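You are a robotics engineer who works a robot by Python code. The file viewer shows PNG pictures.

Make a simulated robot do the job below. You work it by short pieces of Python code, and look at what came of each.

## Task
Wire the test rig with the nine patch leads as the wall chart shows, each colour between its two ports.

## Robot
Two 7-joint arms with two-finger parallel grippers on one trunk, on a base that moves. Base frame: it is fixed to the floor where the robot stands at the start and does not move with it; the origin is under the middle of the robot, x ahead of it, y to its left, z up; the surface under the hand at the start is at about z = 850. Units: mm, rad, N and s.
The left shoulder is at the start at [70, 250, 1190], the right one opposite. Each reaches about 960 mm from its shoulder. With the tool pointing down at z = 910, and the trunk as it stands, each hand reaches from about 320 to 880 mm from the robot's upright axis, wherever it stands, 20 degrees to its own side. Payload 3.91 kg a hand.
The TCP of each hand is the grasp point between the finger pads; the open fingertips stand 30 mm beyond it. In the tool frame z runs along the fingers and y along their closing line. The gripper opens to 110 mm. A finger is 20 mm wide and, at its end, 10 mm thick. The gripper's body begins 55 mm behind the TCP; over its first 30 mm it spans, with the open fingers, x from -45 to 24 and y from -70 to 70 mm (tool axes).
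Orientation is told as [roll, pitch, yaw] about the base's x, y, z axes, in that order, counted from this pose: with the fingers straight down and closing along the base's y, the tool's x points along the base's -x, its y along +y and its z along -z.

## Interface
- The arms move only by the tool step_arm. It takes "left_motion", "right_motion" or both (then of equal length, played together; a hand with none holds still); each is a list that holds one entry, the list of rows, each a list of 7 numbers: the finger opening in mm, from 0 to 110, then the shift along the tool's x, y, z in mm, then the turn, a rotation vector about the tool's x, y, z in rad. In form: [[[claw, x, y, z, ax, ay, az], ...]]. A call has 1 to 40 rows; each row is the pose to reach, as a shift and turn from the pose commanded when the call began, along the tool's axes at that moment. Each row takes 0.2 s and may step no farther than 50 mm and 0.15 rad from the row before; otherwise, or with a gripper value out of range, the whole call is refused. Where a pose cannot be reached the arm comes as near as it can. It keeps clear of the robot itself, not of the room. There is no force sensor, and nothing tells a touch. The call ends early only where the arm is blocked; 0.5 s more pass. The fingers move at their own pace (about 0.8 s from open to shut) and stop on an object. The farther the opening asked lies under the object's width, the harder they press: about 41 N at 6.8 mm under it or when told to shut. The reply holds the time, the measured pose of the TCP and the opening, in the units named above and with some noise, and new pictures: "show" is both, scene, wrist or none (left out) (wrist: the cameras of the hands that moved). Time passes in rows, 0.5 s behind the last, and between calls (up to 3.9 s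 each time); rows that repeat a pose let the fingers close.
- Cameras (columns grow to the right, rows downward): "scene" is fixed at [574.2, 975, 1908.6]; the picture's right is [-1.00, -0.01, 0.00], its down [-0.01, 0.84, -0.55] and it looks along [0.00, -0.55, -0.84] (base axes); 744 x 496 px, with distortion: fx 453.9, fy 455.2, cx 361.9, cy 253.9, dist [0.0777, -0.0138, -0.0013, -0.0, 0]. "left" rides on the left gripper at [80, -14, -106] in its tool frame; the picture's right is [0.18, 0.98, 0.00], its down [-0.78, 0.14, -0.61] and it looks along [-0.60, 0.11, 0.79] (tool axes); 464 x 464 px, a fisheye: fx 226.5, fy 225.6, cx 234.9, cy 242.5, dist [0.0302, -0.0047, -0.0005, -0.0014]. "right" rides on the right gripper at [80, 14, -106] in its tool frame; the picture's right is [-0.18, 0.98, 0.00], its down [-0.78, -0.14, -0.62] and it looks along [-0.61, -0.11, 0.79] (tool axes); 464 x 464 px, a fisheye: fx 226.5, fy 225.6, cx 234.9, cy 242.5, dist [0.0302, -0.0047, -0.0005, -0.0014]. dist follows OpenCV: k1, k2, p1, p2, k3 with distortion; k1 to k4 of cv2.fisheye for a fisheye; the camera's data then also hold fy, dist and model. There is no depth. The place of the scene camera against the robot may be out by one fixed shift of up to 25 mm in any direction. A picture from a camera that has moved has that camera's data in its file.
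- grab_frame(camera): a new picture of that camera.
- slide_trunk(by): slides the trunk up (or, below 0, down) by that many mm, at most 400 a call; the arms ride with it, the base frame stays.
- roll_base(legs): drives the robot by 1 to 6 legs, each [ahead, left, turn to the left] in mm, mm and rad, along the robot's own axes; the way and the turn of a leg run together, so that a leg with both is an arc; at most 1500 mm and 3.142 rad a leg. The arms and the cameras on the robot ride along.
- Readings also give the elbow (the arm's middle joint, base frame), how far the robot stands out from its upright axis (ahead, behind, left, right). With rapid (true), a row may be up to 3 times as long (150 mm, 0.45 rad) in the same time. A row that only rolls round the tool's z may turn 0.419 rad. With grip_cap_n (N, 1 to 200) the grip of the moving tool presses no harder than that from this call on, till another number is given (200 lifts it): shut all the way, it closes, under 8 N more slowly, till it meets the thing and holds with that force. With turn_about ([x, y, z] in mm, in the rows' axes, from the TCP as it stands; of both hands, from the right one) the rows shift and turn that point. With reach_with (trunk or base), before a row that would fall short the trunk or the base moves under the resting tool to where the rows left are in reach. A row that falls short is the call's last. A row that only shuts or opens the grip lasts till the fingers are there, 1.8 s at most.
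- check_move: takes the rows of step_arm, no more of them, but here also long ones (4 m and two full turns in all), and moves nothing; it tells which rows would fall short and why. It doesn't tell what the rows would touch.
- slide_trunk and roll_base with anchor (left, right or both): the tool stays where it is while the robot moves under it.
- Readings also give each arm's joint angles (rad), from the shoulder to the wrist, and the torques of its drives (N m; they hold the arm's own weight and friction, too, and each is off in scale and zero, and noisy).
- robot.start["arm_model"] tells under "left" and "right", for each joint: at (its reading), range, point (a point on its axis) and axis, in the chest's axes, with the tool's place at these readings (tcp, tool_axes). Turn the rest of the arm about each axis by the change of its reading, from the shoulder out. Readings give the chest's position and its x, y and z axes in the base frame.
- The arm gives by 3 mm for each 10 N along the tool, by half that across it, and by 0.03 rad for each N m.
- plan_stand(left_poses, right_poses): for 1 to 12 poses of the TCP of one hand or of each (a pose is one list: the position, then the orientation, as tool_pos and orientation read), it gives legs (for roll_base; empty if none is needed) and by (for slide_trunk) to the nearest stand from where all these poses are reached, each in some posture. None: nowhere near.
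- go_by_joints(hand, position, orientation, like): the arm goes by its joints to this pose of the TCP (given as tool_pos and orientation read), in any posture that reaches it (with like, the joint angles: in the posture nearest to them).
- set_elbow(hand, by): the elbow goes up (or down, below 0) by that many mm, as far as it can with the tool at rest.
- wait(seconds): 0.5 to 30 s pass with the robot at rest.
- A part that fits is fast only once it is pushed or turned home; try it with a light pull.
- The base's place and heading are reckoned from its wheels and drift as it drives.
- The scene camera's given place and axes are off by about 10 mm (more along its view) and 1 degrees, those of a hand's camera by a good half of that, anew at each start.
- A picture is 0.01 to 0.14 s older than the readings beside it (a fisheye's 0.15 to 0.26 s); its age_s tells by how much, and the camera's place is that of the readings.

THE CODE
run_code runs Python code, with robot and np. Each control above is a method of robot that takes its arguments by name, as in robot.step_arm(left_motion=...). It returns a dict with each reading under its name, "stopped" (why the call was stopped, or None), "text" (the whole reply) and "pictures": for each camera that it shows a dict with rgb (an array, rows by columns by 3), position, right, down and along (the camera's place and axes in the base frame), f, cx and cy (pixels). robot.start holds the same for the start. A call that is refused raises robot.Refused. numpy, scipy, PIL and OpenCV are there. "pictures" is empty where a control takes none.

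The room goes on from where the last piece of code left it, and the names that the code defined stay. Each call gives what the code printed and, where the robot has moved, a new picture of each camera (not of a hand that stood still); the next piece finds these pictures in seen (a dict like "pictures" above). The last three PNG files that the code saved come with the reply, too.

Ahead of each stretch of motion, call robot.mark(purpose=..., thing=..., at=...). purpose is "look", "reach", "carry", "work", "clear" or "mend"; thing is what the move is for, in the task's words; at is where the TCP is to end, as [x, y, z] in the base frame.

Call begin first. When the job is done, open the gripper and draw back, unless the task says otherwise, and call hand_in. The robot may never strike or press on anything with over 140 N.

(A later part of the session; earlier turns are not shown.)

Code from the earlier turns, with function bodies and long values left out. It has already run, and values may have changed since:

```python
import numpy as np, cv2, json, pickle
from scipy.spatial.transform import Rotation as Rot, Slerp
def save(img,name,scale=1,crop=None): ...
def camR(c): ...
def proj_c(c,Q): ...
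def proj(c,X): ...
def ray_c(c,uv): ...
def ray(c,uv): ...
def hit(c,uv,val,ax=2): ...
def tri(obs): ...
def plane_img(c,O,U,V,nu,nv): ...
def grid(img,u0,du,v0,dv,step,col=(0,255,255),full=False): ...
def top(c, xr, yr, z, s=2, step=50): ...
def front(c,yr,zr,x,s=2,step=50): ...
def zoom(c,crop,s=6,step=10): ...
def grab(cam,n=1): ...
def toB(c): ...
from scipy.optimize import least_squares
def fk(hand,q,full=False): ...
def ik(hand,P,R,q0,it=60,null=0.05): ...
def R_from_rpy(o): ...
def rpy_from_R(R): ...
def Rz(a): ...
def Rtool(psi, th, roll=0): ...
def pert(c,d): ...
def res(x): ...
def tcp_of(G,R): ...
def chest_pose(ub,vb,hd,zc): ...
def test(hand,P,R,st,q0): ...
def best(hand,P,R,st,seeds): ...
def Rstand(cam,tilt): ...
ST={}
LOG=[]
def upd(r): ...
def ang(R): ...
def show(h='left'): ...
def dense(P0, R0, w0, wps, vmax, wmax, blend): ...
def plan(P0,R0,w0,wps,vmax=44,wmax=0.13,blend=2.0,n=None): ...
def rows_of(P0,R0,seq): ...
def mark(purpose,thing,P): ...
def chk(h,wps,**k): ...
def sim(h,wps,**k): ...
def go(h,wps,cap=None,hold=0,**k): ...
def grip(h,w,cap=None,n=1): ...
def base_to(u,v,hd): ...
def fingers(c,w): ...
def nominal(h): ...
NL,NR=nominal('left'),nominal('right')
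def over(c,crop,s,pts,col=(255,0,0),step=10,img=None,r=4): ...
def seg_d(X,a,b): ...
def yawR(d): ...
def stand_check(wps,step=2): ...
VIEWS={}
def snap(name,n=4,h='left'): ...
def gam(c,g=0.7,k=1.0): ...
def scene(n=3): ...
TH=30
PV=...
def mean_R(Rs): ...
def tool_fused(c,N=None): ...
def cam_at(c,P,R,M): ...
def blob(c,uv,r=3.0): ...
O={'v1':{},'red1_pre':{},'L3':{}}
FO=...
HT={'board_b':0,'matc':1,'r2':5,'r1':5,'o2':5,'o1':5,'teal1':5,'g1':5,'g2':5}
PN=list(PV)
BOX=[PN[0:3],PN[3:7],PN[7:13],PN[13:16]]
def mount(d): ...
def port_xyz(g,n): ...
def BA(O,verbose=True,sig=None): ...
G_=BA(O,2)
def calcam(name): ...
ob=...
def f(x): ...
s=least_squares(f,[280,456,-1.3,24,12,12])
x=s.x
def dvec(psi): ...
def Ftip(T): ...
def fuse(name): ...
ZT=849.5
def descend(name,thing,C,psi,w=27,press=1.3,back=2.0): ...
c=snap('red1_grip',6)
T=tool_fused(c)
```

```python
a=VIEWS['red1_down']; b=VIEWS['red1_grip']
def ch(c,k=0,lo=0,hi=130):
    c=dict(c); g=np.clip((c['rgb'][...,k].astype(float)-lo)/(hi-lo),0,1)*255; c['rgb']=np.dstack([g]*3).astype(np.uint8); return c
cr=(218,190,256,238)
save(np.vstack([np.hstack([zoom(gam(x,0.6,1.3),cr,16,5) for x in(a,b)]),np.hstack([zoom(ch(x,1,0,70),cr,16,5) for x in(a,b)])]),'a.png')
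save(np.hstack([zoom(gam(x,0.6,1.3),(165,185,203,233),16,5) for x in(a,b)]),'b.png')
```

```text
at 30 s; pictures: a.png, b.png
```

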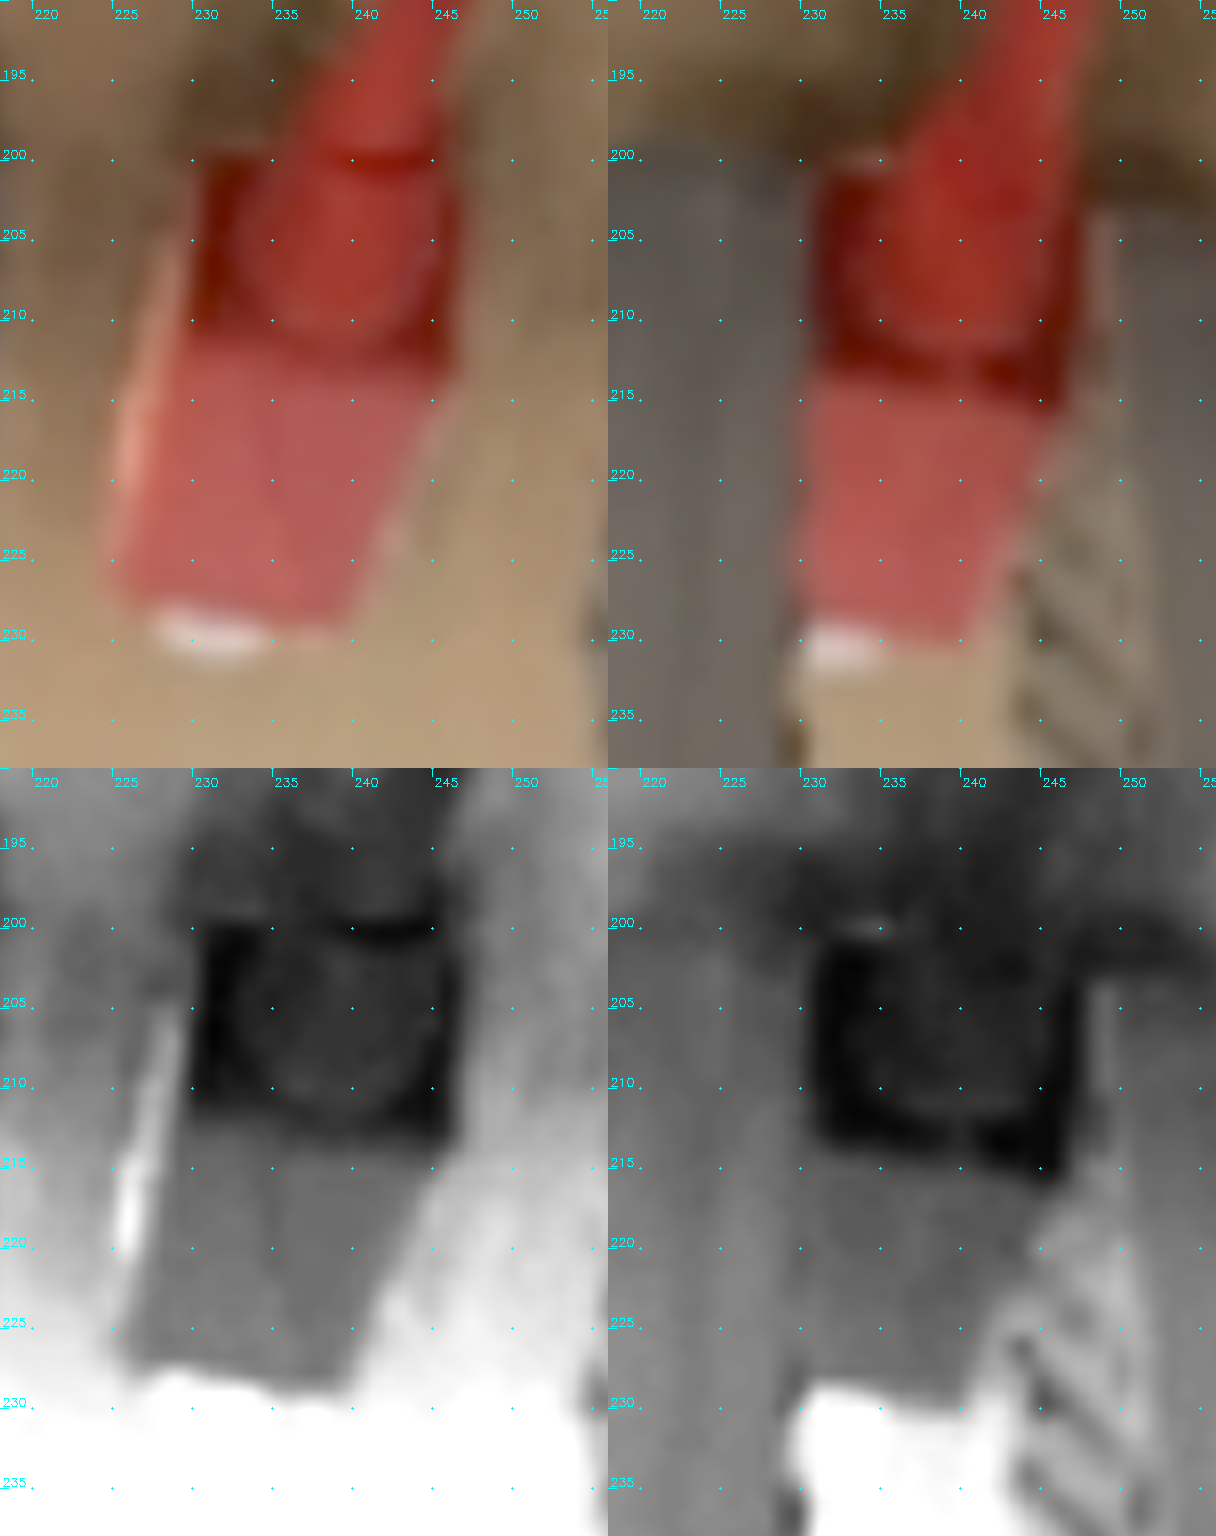

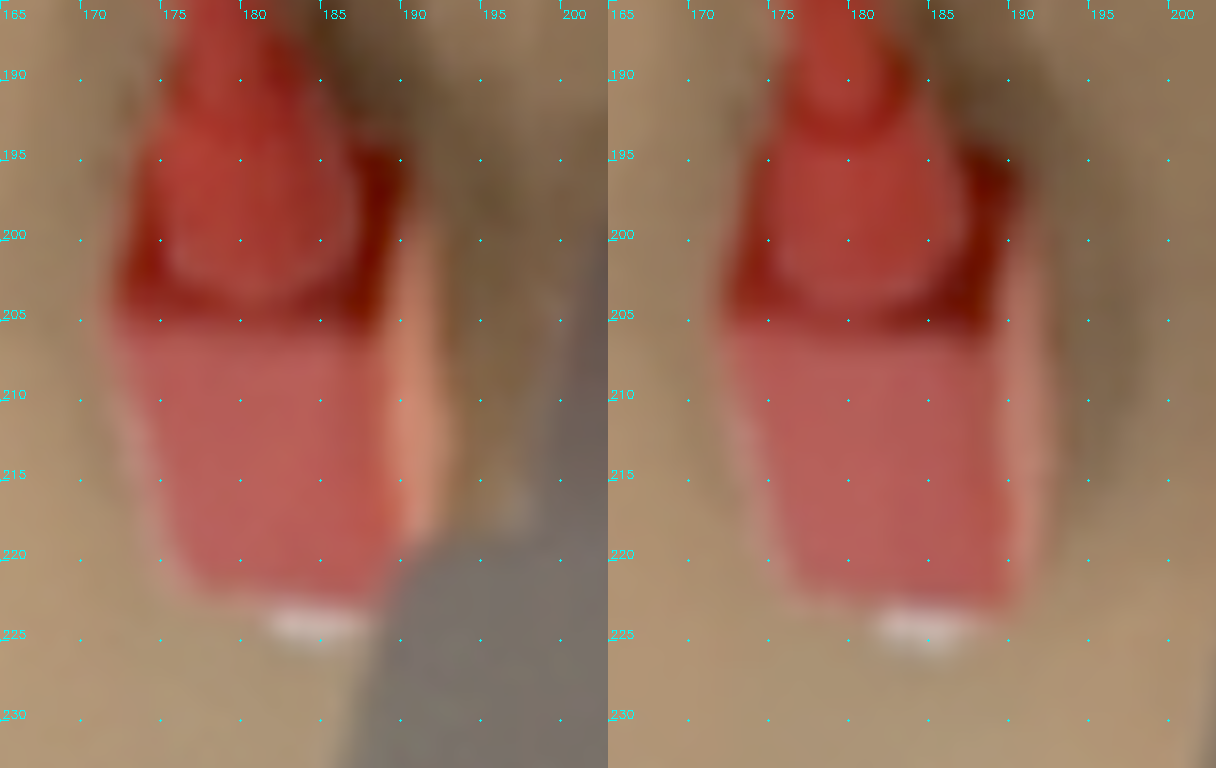

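```python
def face_psi(): return float(np.degrees(-G_['k']))
def settle(name,n=6):
    r=upd(robot.wait(seconds=0.5)); return snap(name,n)
def carry(thing,port,vias,ahead=23.5,gap=12,dz=0.0,th=None,vmax=40):
    th=TH if th is None else th
    psi=face_psi(); Rf=Rtool(psi,th); d=dvec(psi); X=port_xyz(G_,port)
    F=X-(ahead+gap)*d+[0,0,dz]
    s=ST['left']; F0=s['P']+30*s['R'][:,2]
    wps=[(s['P']+[0,0,30],s['R'],0,20)]+[(tcp_of(f,Rtool(p,th)),Rtool(p,th),0) for f,p in vias]+[(tcp_of(F-28*d+[0,0,14],Rf),Rf,0),(tcp_of(F,Rf),Rf,0,14)]
    sim('left',wps,vmax=vmax)
    mark('carry',thing,tcp_of(X-(ahead-9.5)*d,Rf)); go('left',wps,vmax=vmax); show()
    return F
fuse('red1_grip')
F=carry('red lead to SPLITTER 19V','19V',[([340,520,985],-55),([450,720,975],-8)])
c=settle('red1_a'); T=tool_fused(c); print(F.round(2),Ftip(T).round(2),ang(T[1]))
save(zoom(gam(c),(0,0,464,464),3,50),'a.png')
save(zoom(gam(c,0.6),(205,180,275,260),14,5),'b.png')
```

```text
sim rows 19 q end [ 0.64  1.09 -0.99  1.4   1.16 -0.73  0.13] min margin 0.28 err 0.0
left t 34.6 P [531.4 762.7 910.9] G [546.5 762.9 885. ] psi,th,roll [ 0.37 30.25  0.15] w 10.9 q [ 0.7   1.13 -1.09  1.44  1.16 -0.69  0.19] el [  91.  784. 1214.] chest z 1350.0
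[546.55 763.89 884.64] [544.37 764.06 884.67] [ 0.57 30.25  0.13]
at 35 s; pictures: scene, left, a.png, b.png
```

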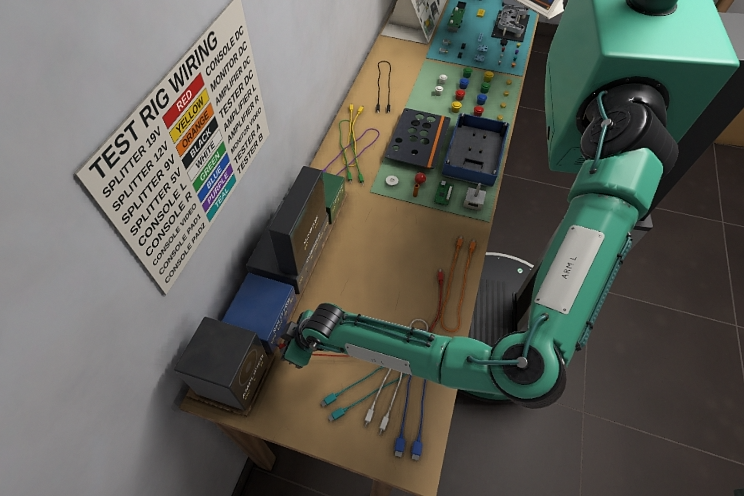

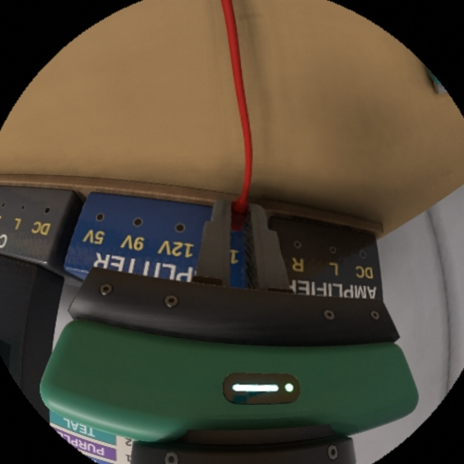

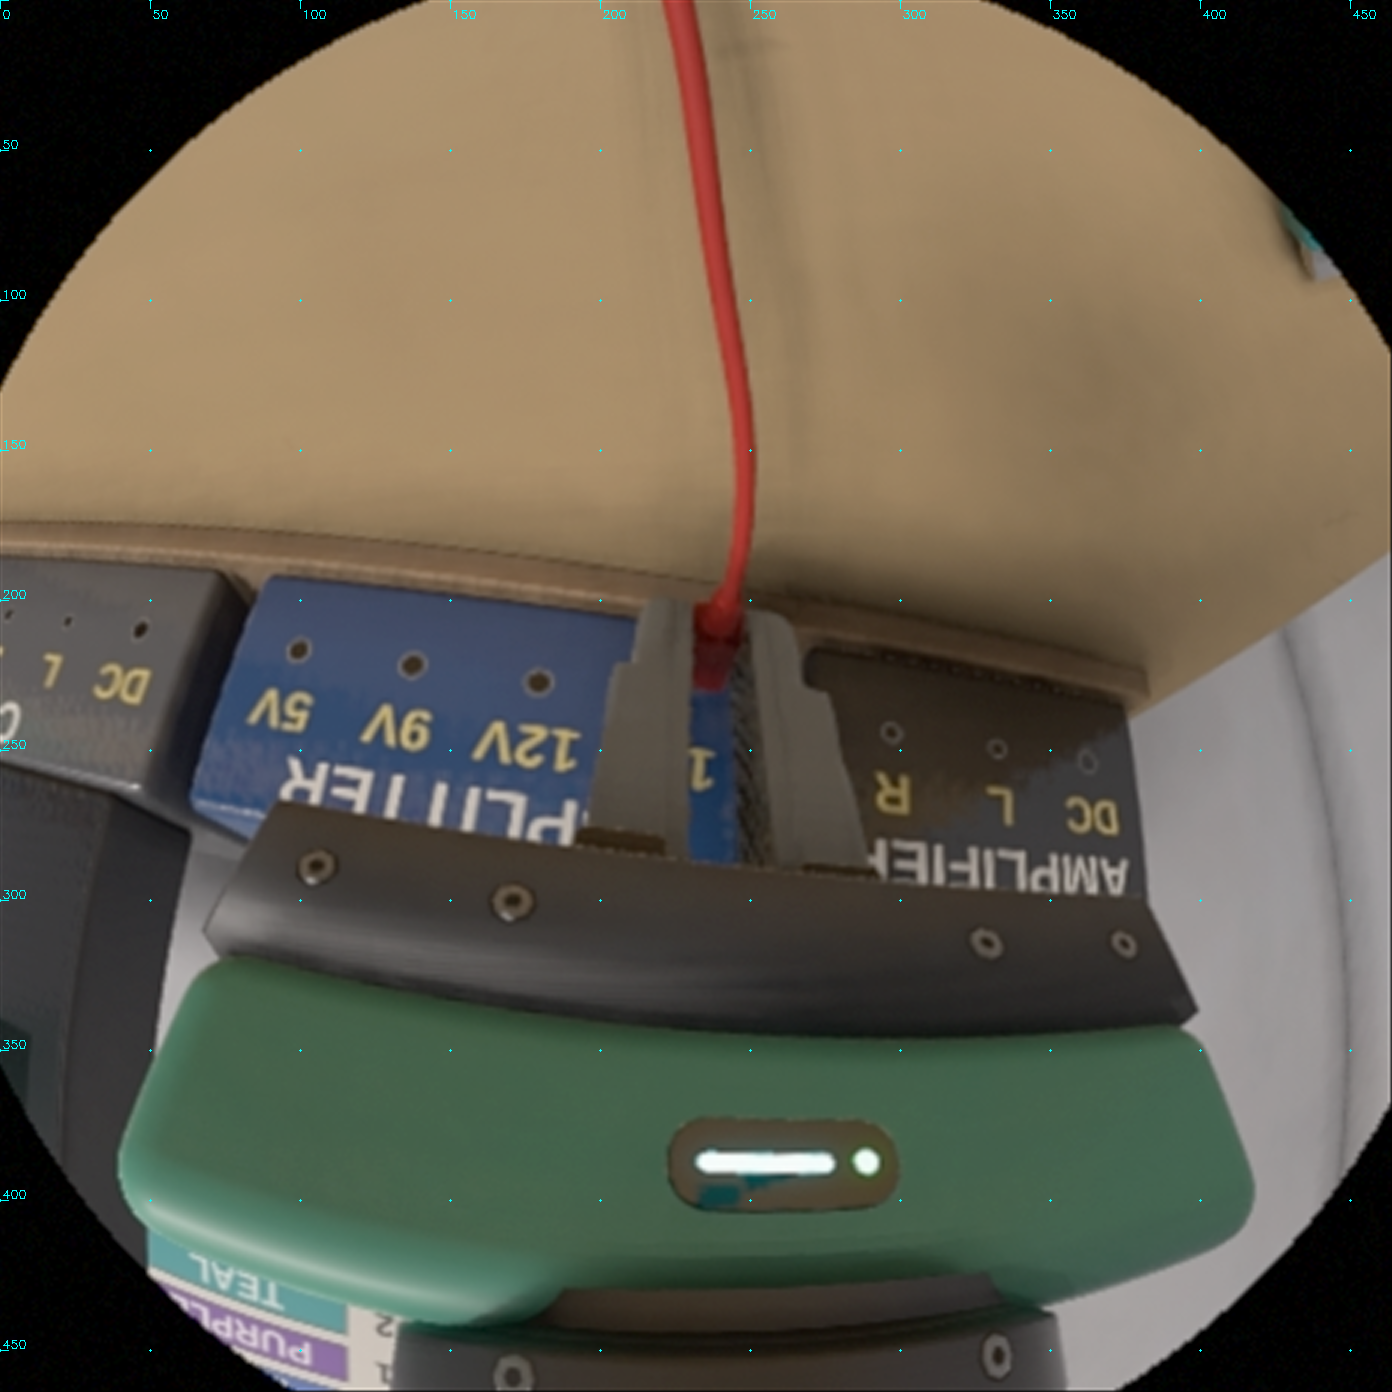

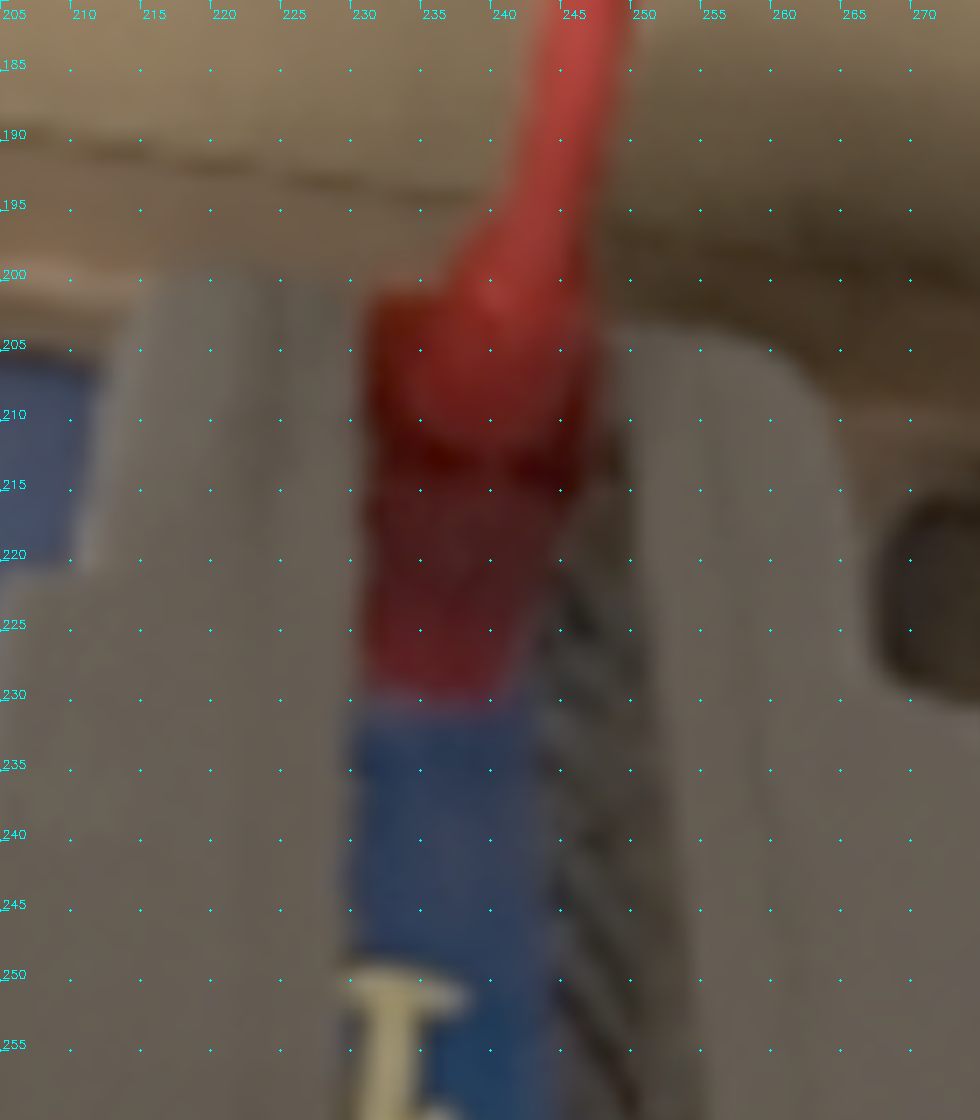

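```python
from scipy.ndimage import map_coordinates, gaussian_filter
from scipy.optimize import minimize
PSZ={n:(4.8,4.8) for n in PN}
for n in('ampL','ampR','conL','conR'): PSZ[n]=(4.2,4.2)
for n in('PAD1','PAD2','tA','tB'): PSZ[n]=(9.0,5.0)
for n in('conV','monV'): PSZ[n]=(10.5,5.3)
def find_port(c,n,g=None,search=2.0):
    g=G_ if g is None else g
    X=port_xyz(g,n); a,b=PSZ[n]; a+=1.0; b+=1.0
    im=c['rgb'].astype(float).mean(2)
    vv,zz=np.meshgrid(np.arange(-a,a+.01,0.35),np.arange(-b,b+.01,0.35))
    m=((vv/a)**2+(zz/b)**2<=1) if a==b else np.ones_like(vv,bool); vv,zz=vv[m],zz[m]
    # local affine map of the face
    p=proj(c,[X,X+[g['k'],1,0],X+[0,0,1]]); J=np.array([p[1]-p[0],p[2]-p[0]]).T
    if not(12<p[0][0]<452 and 12<p[0][1]<452): return None,0
    x0,y0=int(p[0][0])-30,int(p[0][1])-30; x0=max(x0,0); y0=max(y0,0)
    from scipy.ndimage import spline_filter
    sub=spline_filter(im[y0:y0+61,x0:x0+61]); off=np.stack([vv,zz],1)@J.T
    Am=np.stack([np.ones_like(vv),vv,zz],1); Pm=np.linalg.pinv(Am)
    def samp(d):
        q=p[0]+J@d+off-[x0,y0]; s=map_coordinates(sub,[q[:,1],q[:,0]],order=3,prefilter=False,mode='nearest'); return s-Am@(Pm@s)
    def score(d):
        s=samp(np.array(d)); return -(s*s[::-1]).sum()/(s*s).sum()
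    def sc2(d):
        s=samp(np.array(d)); core=(np.abs(vv)<a-3.8)&(np.abs(zz)<b-3.8); return s[core].mean()
    gr=[(i,j) for i in np.arange(-search,search+.1,0.5) for j in np.arange(-search,search+.1,0.5)]
    d0=min(gr,key=sc2)
    r=minimize(score,d0,method='Nelder-Mead',options=dict(xatol=0.01,fatol=1e-5,initial_simplex=np.array(d0)+np.array([[0,0],[.3,0],[0,.3]])))
    if np.linalg.norm(r.x-d0)>1.2: return None,0
    return p[0]+J@r.x,-r.fun
def detect(name,ports,search=2.5,thr=0.8,show_=True):
    c=calcam(name); out={}; tiles=[]
    for n in ports:
        uv,sc=find_port(c,n,search=search)
        if uv is None: print(n,'-'); continue
        if sc>thr: out[n]=uv
        x,y=np.round(uv).astype(int); t=over(gam(c,0.6),(x-14,y-11,x+14,y+11),7,uv,(255,0,0) if sc>thr else (0,0,255),step=0,r=2)
        cv2.putText(t,'%s %.2f'%(n,sc),(2,12),0,0.45,(0,255,255),1); tiles.append(t)
    if show_ and tiles:
        while len(tiles)%6: tiles.append(tiles[0]*0)
        save(np.vstack([np.hstack(tiles[i:i+6]) for i in range(0,len(tiles),6)]),'ports.png')
    return out
O['red1_a']=detect('red1_a',['conL','conDC','5V','9V','12V','ampR','ampL','ampDC'],3)
O['v1'].update(detect('v1',['ampR','ampL','ampDC'],show_=False))
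G_=BA(O,2); T=G_['T']['red1_a']; print(Ftip(T).round(2),ang(T[1]),port_xyz(G_,'19V').round(2),face_psi())
```

```text
5V -
ampL -
ampL -
Traceback (most recent call last):
  File "code34", line 46, in <module>
    G_=BA(O,2); T=G_['T']['red1_a']; print(Ftip(T).round(2),ang(T[1]),port_xyz(G_,'19V').round(2),face_psi())
  File "code28", line 40, in BA
    s=least_squares(res,x0,loss='soft_l1',x_scale='jac'); g=unpack(s.x)
  File "code28", line 30, in res
    e=proj(c,[port_xyz(g,p) if p in PV else g['X'][p] for p in ns])-np.array([O[v][p] for p in ns])
      ~~~~^^^^^^^^^^^^^^^^^^^^^^^^^^^^^^^^^^^^^^^^^^^^^^^^^^^^^^^^^
ValueError: operands could not be broadcast together with shapes (1,0) (3,)
at 35 s; pictures: ports.png
```

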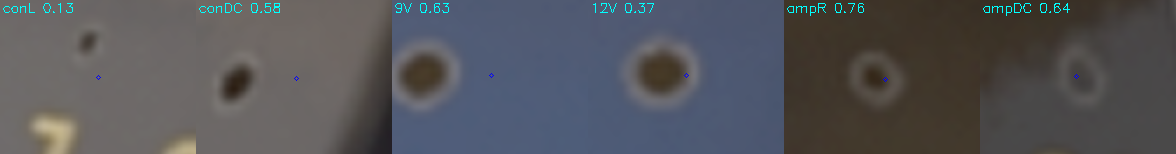

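```python
c=calcam('red1_a'); 
man={'conL':(22.7,207.3),'conDC':(46.8,209.8),'5V':(99.8,216.6),'9V':(137.6,221.6),'12V':(179.6,227.2),'ampR':(297.2,244.2),'ampL':(332.3,249.5),'ampDC':(362.6,253.8)}
for n,uv in man.items(): print(n,(proj(c,port_xyz(G_,n))[0]-uv).round(1))
O['red1_a']={n:np.array(uv) for n,uv in man.items()}
for n in('ampR','ampL','ampDC'): O['v1'].pop(n,None)
G_=BA(O,2); T=G_['T']['red1_a']; print(Ftip(T).round(2),ang(T[1]),port_xyz(G_,'19V').round(2),face_psi())
d=detect('red1_a',list(man),1.0); print({n:(d[n]-man[n]).round(2) for n in d})
```

```text
conL [4.8 1.3]
conDC [5.4 2. ]
5V [6.3 2.2]
9V [6.5 2.3]
12V [6.3 2.5]
ampR [3.7 1.9]
ampL [2.5 1.6]
ampDC [1.  1.7]
cost 26.213149660222566 
x [ -2.4086  -2.0922   3.0283  -0.0055   0.0008  -0.0029   1.5407   9.7342 580.3659  -0.009  885.2195 961.6433   0.6295 849.3647] 
sd [0.4768 0.4601 0.6813 0.0019 0.0017 0.0022 0.5058 0.1465 1.4369 0.0031 0.6496 0.5945 2.7099 1.1115]
{'ampDC': 898.4, 'ampL': 862.3, 'ampR': 826.4, '19V': 762.3, '12V': 726.5, '9V': 690.6, '5V': 654.9, 'conDC': 593.6, 'conL': 557.8, 'conR': 521.9, 'conV': 486.2, 'PAD1': 450.7, 'PAD2': 414.8, 'tDC': 351.4, 'tA': 315.5, 'tB': 279.6, 'monDC': 540.1, 'monV': 467.5}
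[[-0.1451 -0.2637 -0.1081 -0.001   0.0001  0.    ]
 [-0.2935 -0.6991  0.2118 -0.0002 -0.     -0.0005]
 [-0.1094  0.1389 -0.0465  0.0002  0.0001  0.0001]
 [ 1.3     3.1504 -0.0443  0.0003 -0.      0.0003]]
v1 {'19V': [0.19, 0.03], '12V': [-0.1, -0.09], '9V': [0.1, -0.08], '5V': [-0.05, -0.04], 'conDC': [-0.04, -0.04], 'conL': [-0.05, 0.1], 'conR': [0.09, 0.05], 'PAD1': [-0.05, 0.0], 'PAD2': [-0.12, 0.03], 'tDC': [0.1, 0.06], 'tA': [-0.08, 0.0], 'tB': [0.03, 0.01], 'board_b': [-0.64, 0.21], 'matc': [0.06, -0.11], 't_br': [-0.08, 0.04], 't_bl': [0.1, -0.06], 'c_br': [0.77, -0.3], 'teal1': [-0.28, 0.04], 'monDC': [0.01, -0.05], 'g2': [0.06, 0.2], 'g1': [-0.01, -0.25]}
red1_pre {'tB': [-0.12, 0.02], 'tA': [0.06, 0.03], 'tDC': [-0.0, 0.0], 'PAD2': [-0.03, -0.03], 'PAD1': [-0.04, -0.02], 'conV': [0.01, -0.04], 'monV': [0.01, 0.04], 'board_b': [0.33, -0.38], 't_br': [0.06, -0.07], 't_bl': [-0.07, 0.09], 'c_br': [-0.4, 0.58], 'r2': [-0.03, 0.1], 'r1': [0.07, -0.06], 'o2': [-0.1, -0.13], 'o1': [-0.04, 0.26]}
L3 {'board_b': [0.09, 0.05], 'matc': [-0.11, 0.02], 'r2': [0.3, 0.05], 'r1': [-0.2, -0.24], 'o2': [-0.13, 0.31], 'o1': [0.33, 0.04], 'teal1': [0.55, -0.37], 'g2': [-0.03, -0.22], 'g1': [-0.03, 0.17]}
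red1_a {'conL': [0.05, -0.31], 'conDC': [0.1, 0.14], '5V': [-0.06, 0.04], '9V': [-0.01, 0.02], '12V': [0.02, 0.11], 'ampR': [-0.02, -0.11], 'ampL': [0.12, -0.13], 'ampDC': [-0.09, 0.17]}
f [[-0.33, -0.45], [-0.08, -0.2], [0.51, 0.36], [0.03, 0.35], [0.3, 0.41], [0.53, -0.19], [0.12, -0.05], [-0.89, -0.05], [-0.49, -0.17]]
{'board_b': [574.7, 248.8, 849.3], 'c_br': [581.3, 394.1, 862.2], 'g1': [591.5, 187.5, 854.6], 'g2': [555.0, 183.0, 854.2], 'matc': [514.1, 221.8, 850.5], 'o1': [185.6, 316.3, 854.0], 'o2': [222.3, 320.4, 854.5], 'r1': [245.6, 441.5, 854.5], 'r2': [280.0, 455.9, 854.2], 't_bl': [592.3, 368.9, 858.0], 't_br': [589.9, 252.2, 858.3], 'teal1': [409.3, 833.1, 854.5]}
[545.67 767.23 884.63] [ 0.59 30.26  0.14] [578.9  762.29 885.22] 0.5185008641343205
conL -
conDC -
5V -
9V -
12V -
ampL -
ampDC -
{}
at 35 s; pictures: ports.png
```

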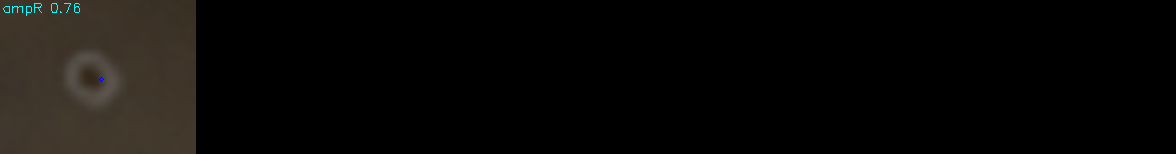

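```python
from scipy.ndimage import spline_filter
def find_port(c,n,g=None,search=2.0):
    g=G_ if g is None else g
    X=port_xyz(g,n); a,b=PSZ[n]; a+=1.0; b+=1.0
    im=c['rgb'].astype(float).mean(2)
    vv,zz=np.meshgrid(np.linspace(-a,a,int(a/0.35)*2+1),np.linspace(-b,b,int(b/0.35)*2+1))
    m=((vv/a)**2+(zz/b)**2<=0.9999) if a==b else np.ones_like(vv,bool); vv,zz=vv[m],zz[m]
    p=proj(c,[X,X+[g['k'],1,0],X+[0,0,1]]); J=np.array([p[1]-p[0],p[2]-p[0]]).T
    if not(8<p[0][0]<456 and 8<p[0][1]<456): return None,0
    x0,y0=max(int(p[0][0])-30,0),max(int(p[0][1])-30,0)
    sub=spline_filter(im[y0:y0+61,x0:x0+61]); off=np.stack([vv,zz],1)@J.T
    Am=np.stack([np.ones_like(vv),vv,zz],1); Pm=np.linalg.pinv(Am)
    def samp(d):
        q=p[0]+J@d+off-[x0,y0]; s=map_coordinates(sub,[q[:,1],q[:,0]],order=3,prefilter=False,mode='mirror'); return s-Am@(Pm@s)
    def score(d):
        s=samp(np.array(d)); return -(s*s[::-1]).sum()/(s*s).sum()
    core=(np.abs(vv)<a-3.8)&(np.abs(zz)<b-3.8); ring=(~core)&(np.abs(vv)<a-1.6)&(np.abs(zz)<b-1.6)
    def sc2(d):
        s=samp(np.array(d)); return s[core].mean()-s[ring].mean()
    gr=[(i,j) for i in np.arange(-search,search+.1,0.5) for j in np.arange(-search,search+.1,0.5)]
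    d0=min(gr,key=sc2)
    r=minimize(score,d0,method='Nelder-Mead',options=dict(xatol=0.01,fatol=1e-5,initial_simplex=np.array(d0)+np.array([[0,0],[.3,0],[0,.3]])))
    if np.linalg.norm(r.x-d0)>1.5: return None,0
    return p[0]+J@r.x,-r.fun
d=detect('red1_a',list(man),1.5,0.6); print({n:(d[n]-man[n]).round(2) for n in d})
d1=detect('v1',[n for n in PN if n not in('9V','conV','monV')],1.5,0.6,False); print({n:(d1[n]-O['v1'].get(n,0)).round(2) for n in d1})
d2=detect('red1_pre',['tB','tA','tDC','PAD2','PAD1','conV','monV'],1.5,0.6,False); print({n:(d2[n]-O['red1_pre'].get(n,0)).round(2) for n in d2})
```

```text
{'conL': array([-0.21, -0.3 ]), 'conDC': array([-0.04,  0.05]), '5V': array([-0.29,  0.01]), '9V': array([-0.18,  0.04]), '12V': array([-0.15,  0.19]), 'ampR': array([-0.2 , -0.11]), 'ampL': array([ 0.05, -0.  ]), 'ampDC': array([-0.17,  0.18])}
{'ampDC': array([398.61, 228.99]), 'ampL': array([384.35, 225.67]), 'ampR': array([368.96, 222.33]), '19V': array([0.01, 0.05]), '12V': array([-0.01,  0.  ]), '5V': array([ 0.05, -0.01]), 'conDC': array([-0.01, -0.02]), 'conL': array([-0.02,  0.03]), 'conR': array([0.04, 0.04]), 'PAD1': array([0., 0.]), 'PAD2': array([-0.06,  0.03]), 'tDC': array([0.05, 0.  ]), 'tA': array([0.03, 0.  ]), 'tB': array([-0.03,  0.  ]), 'monDC': array([-0.06,  0.1 ])}
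{'tB': array([-0.05,  0.05]), 'tA': array([-0.04,  0.06]), 'tDC': array([-0.04,  0.06]), 'PAD2': array([0.01, 0.01]), 'PAD1': array([-0.12,  0.07]), 'conV': array([ 0.19, -0.03]), 'monV': array([ 0.67, -0.04])}
at 35 s; pictures: ports.png
```

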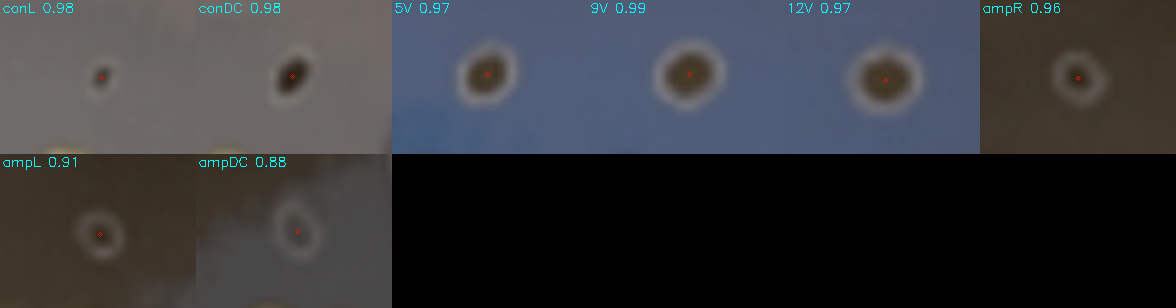

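```python
O['red1_a']=d; O['v1'].update(d1); O['red1_pre'].update(d2)
src=open('lib4.py').read()
import inspect
def BA(O,verbose=True):
    vn=list(O); free=sorted({p for v in vn for p in O[v] if p not in PV})
    T0={v:tool_fused(VIEWS[v]) for v in vn}
    X0=[]
    for p in free:
        ob=[(VIEWS[v],O[v][p]) for v in vn if p in O[v]]
        X0.append(tri(ob)[0] if len(ob)>1 else hit(ob[0][0],ob[0][1],850+HT.get(p,0))[0])
    def unpack(x):
        g=dict(M=mount(x[:6]),dw=x[6],fx=x[7],u0=x[8],k=x[9],z0=x[10],zmon=x[11],umon=x[12],zt=x[13],pv=dict(zip(PN,x[14:32])))
        g['T']={v:(T0[v][0]+x[32+6*i:35+6*i],Rot.from_rotvec(x[35+6*i:38+6*i]).as_matrix()@T0[v][1]) for i,v in enumerate(vn)}
        g['X']=dict(zip(free,x[32+6*len(vn):].reshape(-1,3))); return g
    def res(x,det=False):
        g=unpack(x); r=[]; D={}
        for v in vn:
            c=cam_at(VIEWS[v],*g['T'][v],g['M']); ns=list(O[v])
            e=proj(c,[port_xyz(g,p) if p in PV else g['X'][p] for p in ns])-np.array([O[v][p] for p in ns])
            D[v]=dict(zip(ns,e.round(2).tolist())); r+=list((e/np.array([0.12 if p in PV else 0.6 for p in ns])[:,None]).ravel())
        e=proj(g['M'],[[np.sign(xx)*g['fx'],s*(w+g['dw'])/2,30] for w,xx,s,uv in FO])-np.array([f[3] for f in FO]); D['f']=e.round(2).tolist(); r+=list(e.ravel()/0.4)
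        r+=list(x[:3]/4)+list(x[3:6]/0.007)+[x[6]/2,(x[7]-10)/0.4,x[12]/3,(x[11]-962)/10]
        for i in range(len(vn)): r+=list(x[32+6*i:35+6*i]/[1.6,1.6,1.0])+list(x[35+6*i:38+6*i]/0.002)
        for b in BOX: r+=[(g['pv'][a]-g['pv'][c_]-36)/0.03 for a,c_ in zip(b,b[1:])]
        r+=[(g['pv'][p]-PV[p])/20 for p in PN]
        r+=[(g['X'][p][2]-g['zt']-HT[p])/1.0 for p in free if p in HT]
        return D if det else np.array(r)
    x0=np.r_[np.zeros(7),10,580,0,885,962,0,850,[PV[p] for p in PN],np.zeros(6*len(vn)),np.array(X0).ravel()]
    s=least_squares(res,x0,x_scale='jac'); s=least_squares(res,s.x,loss='soft_l1',x_scale='jac'); g=unpack(s.x); g['x']=s.x
    sd=np.sqrt(np.diag(np.linalg.pinv(s.jac.T@s.jac)))
    if verbose:
        print('cost',s.cost,'\nx',s.x[:14].round(4),'\nsd',sd[:14].round(4)); print({k:round(float(v),1) for k,v in g['pv'].items()})
        print(s.x[32:32+6*len(vn)].reshape(-1,6).round(4))
        if verbose>1:
            for k,v in res(s.x,True).items(): print(k,v)
    return g
G_=BA(O,2); T=G_['T']['red1_a']; print(Ftip(T).round(2),ang(T[1]),port_xyz(G_,'19V').round(2),face_psi())
# plug frame relative to the fingertip centre F: a ahead, l left, h up (tool leaning TH)
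Rt=Rtool(0,TH); 
def handcam(c=None):
    return cam_at(NL if c is None else c,-30*Rt[:,2],Rt,G_['M'])
hc=handcam(); print('camera rel F',hc['position'].round(1))
def box_pts(x,S,dims):
    R=Rz(x[3])@Rot.from_rotvec([0,x[4],0]).as_matrix(); return x[:3]+(np.array(S)*np.array(dims)/2)@R.T
obD=[((-1,-1,1),(229.3,211.6)),((-1,1,1),(246.5,213.9)),((1,-1,1),(225.3,227.3)),((1,1,1),(239.7,229.5))]
for h in(3.5,4.0,4.5,5,5.5,6):
    X=hit(hc,[o[1] for o in obD],h); print(h,X.round(1).tolist(),'W',np.linalg.norm(X[0]-X[1]).round(2),np.linalg.norm(X[2]-X[3]).round(2),'L',np.linalg.norm(X[0]-X[2]).round(2),np.linalg.norm(X[1]-X[3]).round(2))
print('rear bottom',hit(hc,[(230.3,199.5)],-5).round(2))
print('grip'); 
for h in(4.5,5,5.5,6,6.5): print(h,hit(hc,[(231,213.7),(246.3,215.9),(236,229.8),(240.7,230.4)],h).round(1).tolist(),hit(hc,[(232,200.7)],h-11).round(1),hit(hc,[(232.5,232.3)],h-2.75).round(1))
```

```text
cost 25.20629678124309 
x [ -1.8028  -1.8641   2.0377  -0.004    0.0007  -0.0013   2.0933   9.7987 581.7197  -0.0073 885.2008 962.1404   2.0892 849.9427] 
sd [0.5739 0.5671 0.8453 0.0024 0.0021 0.0028 0.5637 0.1444 1.3965 0.0037 0.8412 0.8507 2.8699 1.3928]
{'ampDC': 898.5, 'ampL': 862.5, 'ampR': 826.5, '19V': 762.5, '12V': 726.5, '9V': 690.5, '5V': 654.5, 'conDC': 592.8, 'conL': 556.8, 'conR': 520.8, 'conV': 484.8, 'PAD1': 448.8, 'PAD2': 412.8, 'tDC': 348.7, 'tA': 312.7, 'tB': 276.7, 'monDC': 538.5, 'monV': 466.5}
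[[-0.017  -0.815   0.2492 -0.0011 -0.0003  0.0006]
 [-1.1512 -2.1019  0.3087  0.      0.0001 -0.0002]
 [-0.5351  0.8032 -0.0953  0.0006  0.0003  0.0004]
 [ 3.5558  3.5428 -0.4945 -0.0002  0.     -0.0009]]
v1 {'19V': [0.09, -0.01], '12V': [-0.16, -0.08], '9V': [0.1, -0.05], '5V': [-0.09, -0.01], 'conDC': [-0.02, -0.01], 'conL': [0.05, 0.09], 'conR': [0.22, 0.04], 'PAD1': [-0.08, -0.01], 'PAD2': [-0.05, 0.0], 'tDC': [-0.02, 0.04], 'tA': [-0.11, -0.01], 'tB': [0.14, -0.01], 'board_b': [-0.65, 0.18], 'matc': [0.06, -0.11], 't_br': [-0.06, 0.03], 't_bl': [0.12, -0.07], 'c_br': [0.79, -0.31], 'teal1': [-0.23, 0.04], 'monDC': [0.01, -0.05], 'g2': [0.07, 0.21], 'g1': [0.0, -0.25], 'ampDC': [0.12, -0.15], 'ampL': [0.03, 0.1], 'ampR': [-0.38, 0.19]}
red1_pre {'tB': [-0.02, -0.01], 'tA': [0.09, 0.01], 'tDC': [-0.04, 0.0], 'PAD2': [-0.03, -0.0], 'PAD1': [0.05, -0.04], 'conV': [-0.05, -0.01], 'monV': [0.01, 0.05], 'board_b': [0.38, -0.29], 't_br': [0.05, -0.06], 't_bl': [-0.08, 0.11], 'c_br': [-0.4, 0.6], 'r2': [-0.04, 0.08], 'r1': [0.07, -0.08], 'o2': [-0.11, -0.13], 'o1': [-0.06, 0.25]}
L3 {'board_b': [0.08, 0.02], 'matc': [-0.11, 0.02], 'r2': [0.25, 0.08], 'r1': [-0.26, -0.2], 'o2': [-0.14, 0.33], 'o1': [0.31, 0.07], 'teal1': [0.41, -0.3], 'g2': [-0.04, -0.23], 'g1': [-0.04, 0.16]}
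red1_a {'conL': [0.08, -0.04], 'conDC': [-0.13, 0.06], '5V': [-0.01, 0.02], '9V': [0.01, -0.0], '12V': [0.02, -0.05], 'ampR': [0.04, 0.04], 'ampL': [0.0, -0.07], 'ampDC': [-0.06, 0.04]}
f [[-0.15, -0.35], [0.13, -0.13], [0.39, 0.29], [-0.05, 0.3], [0.3, 0.47], [0.51, -0.23], [-0.19, -0.06], [-0.69, -0.01], [-0.26, -0.15]]
[547.92 767.59 884.18] [ 0.52 30.25  0.12] [580.53 762.47 885.2 ] 0.418225590710389
camera rel F [-134.7  -15.9   76.9]
3.5 [[-8.4, -5.8, 3.5], [-8.8, 5.4, 3.5], [15.4, -5.6, 3.5], [15.6, 5.3, 3.5]] W 11.24 10.86 L 23.76 24.38
4.0 [[-9.2, -5.9, 4.0], [-9.7, 5.3, 4.0], [14.4, -5.7, 4.0], [14.5, 5.1, 4.0]] W 11.16 10.78 L 23.6 24.21
4.5 [[-10.1, -6.0, 4.5], [-10.5, 5.1, 4.5], [13.4, -5.7, 4.5], [13.5, 5.0, 4.5]] W 11.09 10.71 L 23.44 24.05
5 [[-10.9, -6.0, 5.0], [-11.4, 5.0, 5.0], [12.3, -5.8, 5.0], [12.5, 4.8, 5.0]] W 11.01 10.63 L 23.27 23.88
5.5 [[-11.8, -6.1, 5.5], [-12.2, 4.8, 5.5], [11.3, -5.9, 5.5], [11.5, 4.7, 5.5]] W 10.93 10.56 L 23.11 23.71
6 [[-12.7, -6.2, 6.0], [-13.1, 4.7, 6.0], [10.3, -5.9, 6.0], [10.4, 4.6, 6.0]] W 10.86 10.49 L 22.95 23.55
rear bottom [[-9.68 -6.18 -5.  ]]
grip
4.5 [[-7.7, -4.5, 4.5], [-7.9, 5.5, 4.5], [14.9, 2.5, 4.5], [14.8, 6.0, 4.5]] [[-6.2 -4.7 -6.5]] [[26.   1.2  1.8]]
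5 [[-8.6, -4.6, 5.0], [-8.8, 5.4, 5.0], [13.9, 2.3, 5.0], [13.7, 5.8, 5.0]] [[-7.  -4.7 -6. ]] [[24.9  1.1  2.2]]
5.5 [[-9.5, -4.7, 5.5], [-9.7, 5.2, 5.5], [12.9, 2.2, 5.5], [12.7, 5.7, 5.5]] [[-7.8 -4.8 -5.5]] [[23.9  1.   2.8]]
6 [[-10.4, -4.8, 6.0], [-10.6, 5.1, 6.0], [11.8, 2.1, 6.0], [11.7, 5.5, 6.0]] [[-8.6 -4.9 -5. ]] [[22.8  0.9  3.2]]
6.5 [[-11.2, -4.8, 6.5], [-11.4, 4.9, 6.5], [10.8, 2.0, 6.5], [10.6, 5.4, 6.5]] [[-9.3 -4.9 -4.5]] [[21.7  0.8  3.8]]
at 35 s; pictures: none, as the robot has not moved
```

```python
def solve_pose(c,ob,T0,sp=5.0,sr=0.002):
    ns=list(ob); X=np.array([port_xyz(G_,n) for n in ns]); U=np.array([ob[n] for n in ns])
    def T(x): return T0[0]+x[:3],Rot.from_rotvec(x[3:]).as_matrix()@T0[1]
    def f(x): return np.r_[(proj(cam_at(c,*T(x),G_['M']),X)-U).ravel()/0.12,x[:3]/sp,x[3:]/np.array([0.003,sr,0.004])]
    s=least_squares(f,np.zeros(6)); s=least_squares(f,s.x,loss='soft_l1'); return T(s.x),s.fun[:-6].reshape(-1,2)*0.12,s.x
OFF=np.zeros(3)
def localize(name,ports,search=2.5,thr=0.8,show_=True,verbose=True):
    global OFF
    c=VIEWS[name]; T0=tool_fused(c); T=(T0[0]+OFF,T0[1]); G_['T'][name]=T
    ob=detect(name,ports,search,thr,False)
    if len(ob)>=2:
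        T,e,x=solve_pose(c,ob,T); G_['T'][name]=T
    ob=detect(name,ports,1.0,thr,show_)
    T,e,x=solve_pose(c,ob,(T0[0]+OFF,T0[1])); G_['T'][name]=T; c['ob']=ob
    OFF=T[0]-T0[0]
    if verbose: print(name,'n',len(ob),'rms %.2f max %.2f'%(np.sqrt((e**2).mean()),np.abs(e).max()),'OFF',OFF.round(1),'drot',x[3:].round(4))
    return T
def rel(T,port):
    # fingertip centre relative to the port, in the face's axes (ahead, left, up), and the tool's angles
    Rf=Rz(np.radians(face_psi())); a=ang(T[1]); a[0]-=face_psi()
    return (Rf.T@(Ftip(T)-port_xyz(G_,port))).round(2),a.round(2)
def pose_at(port,r,th):
    Rf=Rtool(face_psi(),th); return tcp_of(port_xyz(G_,port)+Rz(np.radians(face_psi()))@np.array(r,float),Rf),Rf
OFF=G_['T']['red1_a'][0]-tool_fused(VIEWS['red1_a'])[0]
PL=['conL','conDC','5V','9V','12V','ampR','ampL','ampDC']
fuse('red1_a')
th=31.3
P1,R1_=pose_at('19V',[-26,0,-0.3],th)
mark('carry','red lead to SPLITTER 19V',P1)
go('left',[(P1,R1_,0)],vmax=6); settle('red1_b')
T=localize('red1_b',PL); print(rel(T,'19V'))
save(zoom(gam(VIEWS['red1_b'],0.6),(205,180,275,260),14,5),'b.png')
```

```text
red1_b n 8 rms 0.04 max 0.10 OFF [ 3.6  4.3 -0.3] drot [-0.0001 -0.     -0.0005]
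(array([-27.49,   1.31,  -1.33]), array([ 0.2 , 30.73,  0.04]))
at 37 s; pictures: scene, left, ports.png, b.png
```

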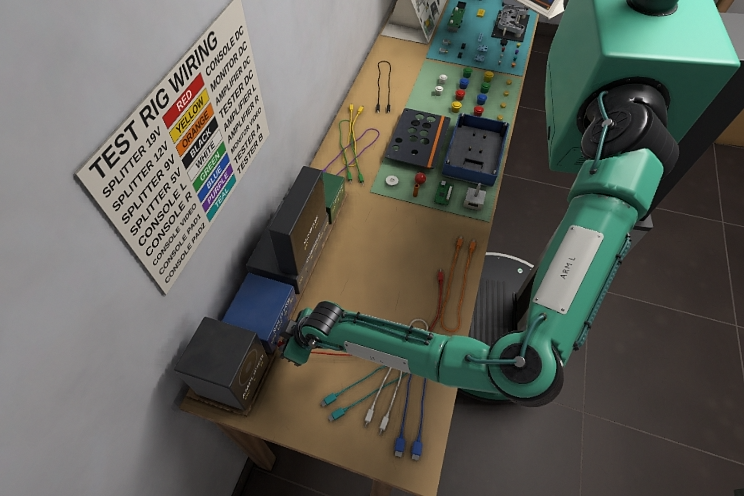

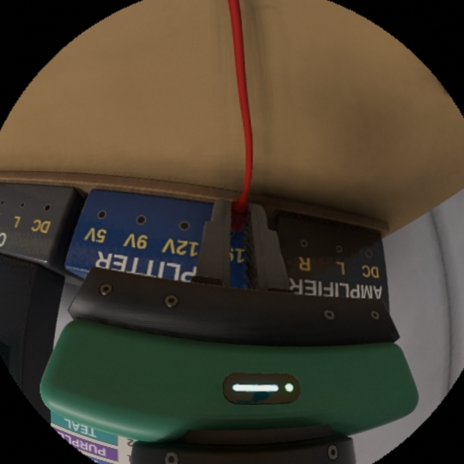

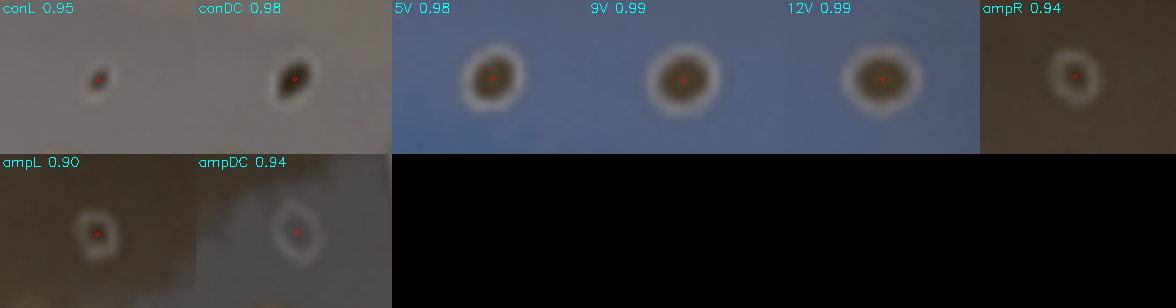

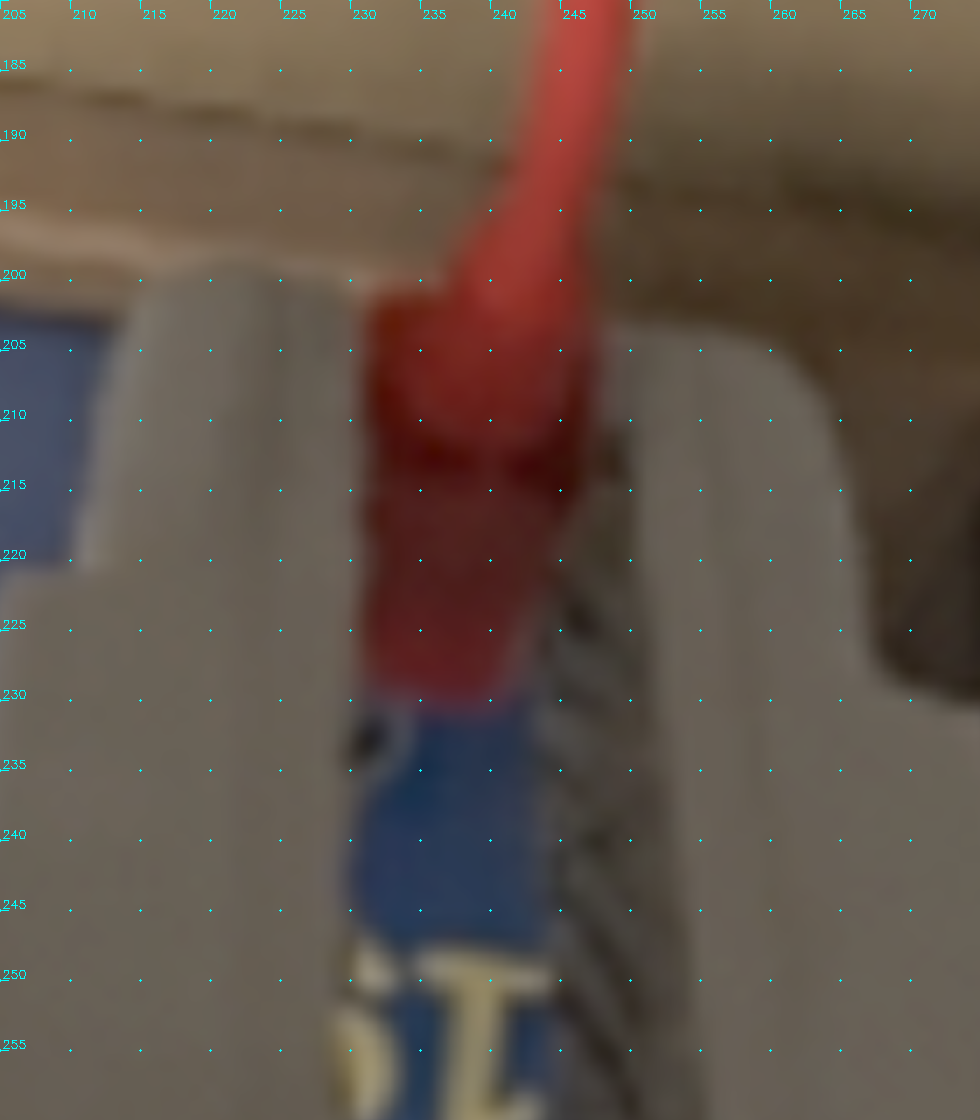

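```python
def nudge(d,dth=0,dpsi=0,v=3,w=None,cap=None,hold=0):
    # shift of the fingertip centre in the face's axes, with small turns about it
    s=ST['left']; Rf=Rz(np.radians(face_psi()))
    R=Rz(np.radians(dpsi))@s['R']@Rot.from_rotvec([0,-np.radians(dth),0]).as_matrix()
    F=s['P']+30*s['R'][:,2]+Rf@np.array(d,float)
    return go('left',[(F-30*R[:,2],R,w)],vmax=v,cap=cap,hold=hold,blend=1.0)
def look(name,port,ports,**k):
    settle(name); T=localize(name,ports,**k); fuse(name); r,a=rel(T,port); print('  rel',r,a,'w',ST['left']['w'],'tq',ST['left']['tq']); return r,a
def pic(name,f='b.png'): save(zoom(gam(VIEWS[name],0.6),(205,180,275,260),12,5),f)
fuse('red1_b'); nudge([2.3,-1.3,1.1]); look('red1_c','19V',PL,show_=False); pic('red1_c')
```

```text
red1_c n 8 rms 0.04 max 0.10 OFF [3.9 3.7 0.3] drot [ 0.0007 -0.      0.0006]
  rel [-25.02  -0.61   0.74] [ 0.11 30.9   0.02] w 10.9 tq [15.77 13.47 10.13  3.06 -0.15  1.09  0.16]
at 38 s; pictures: scene, b.png
```

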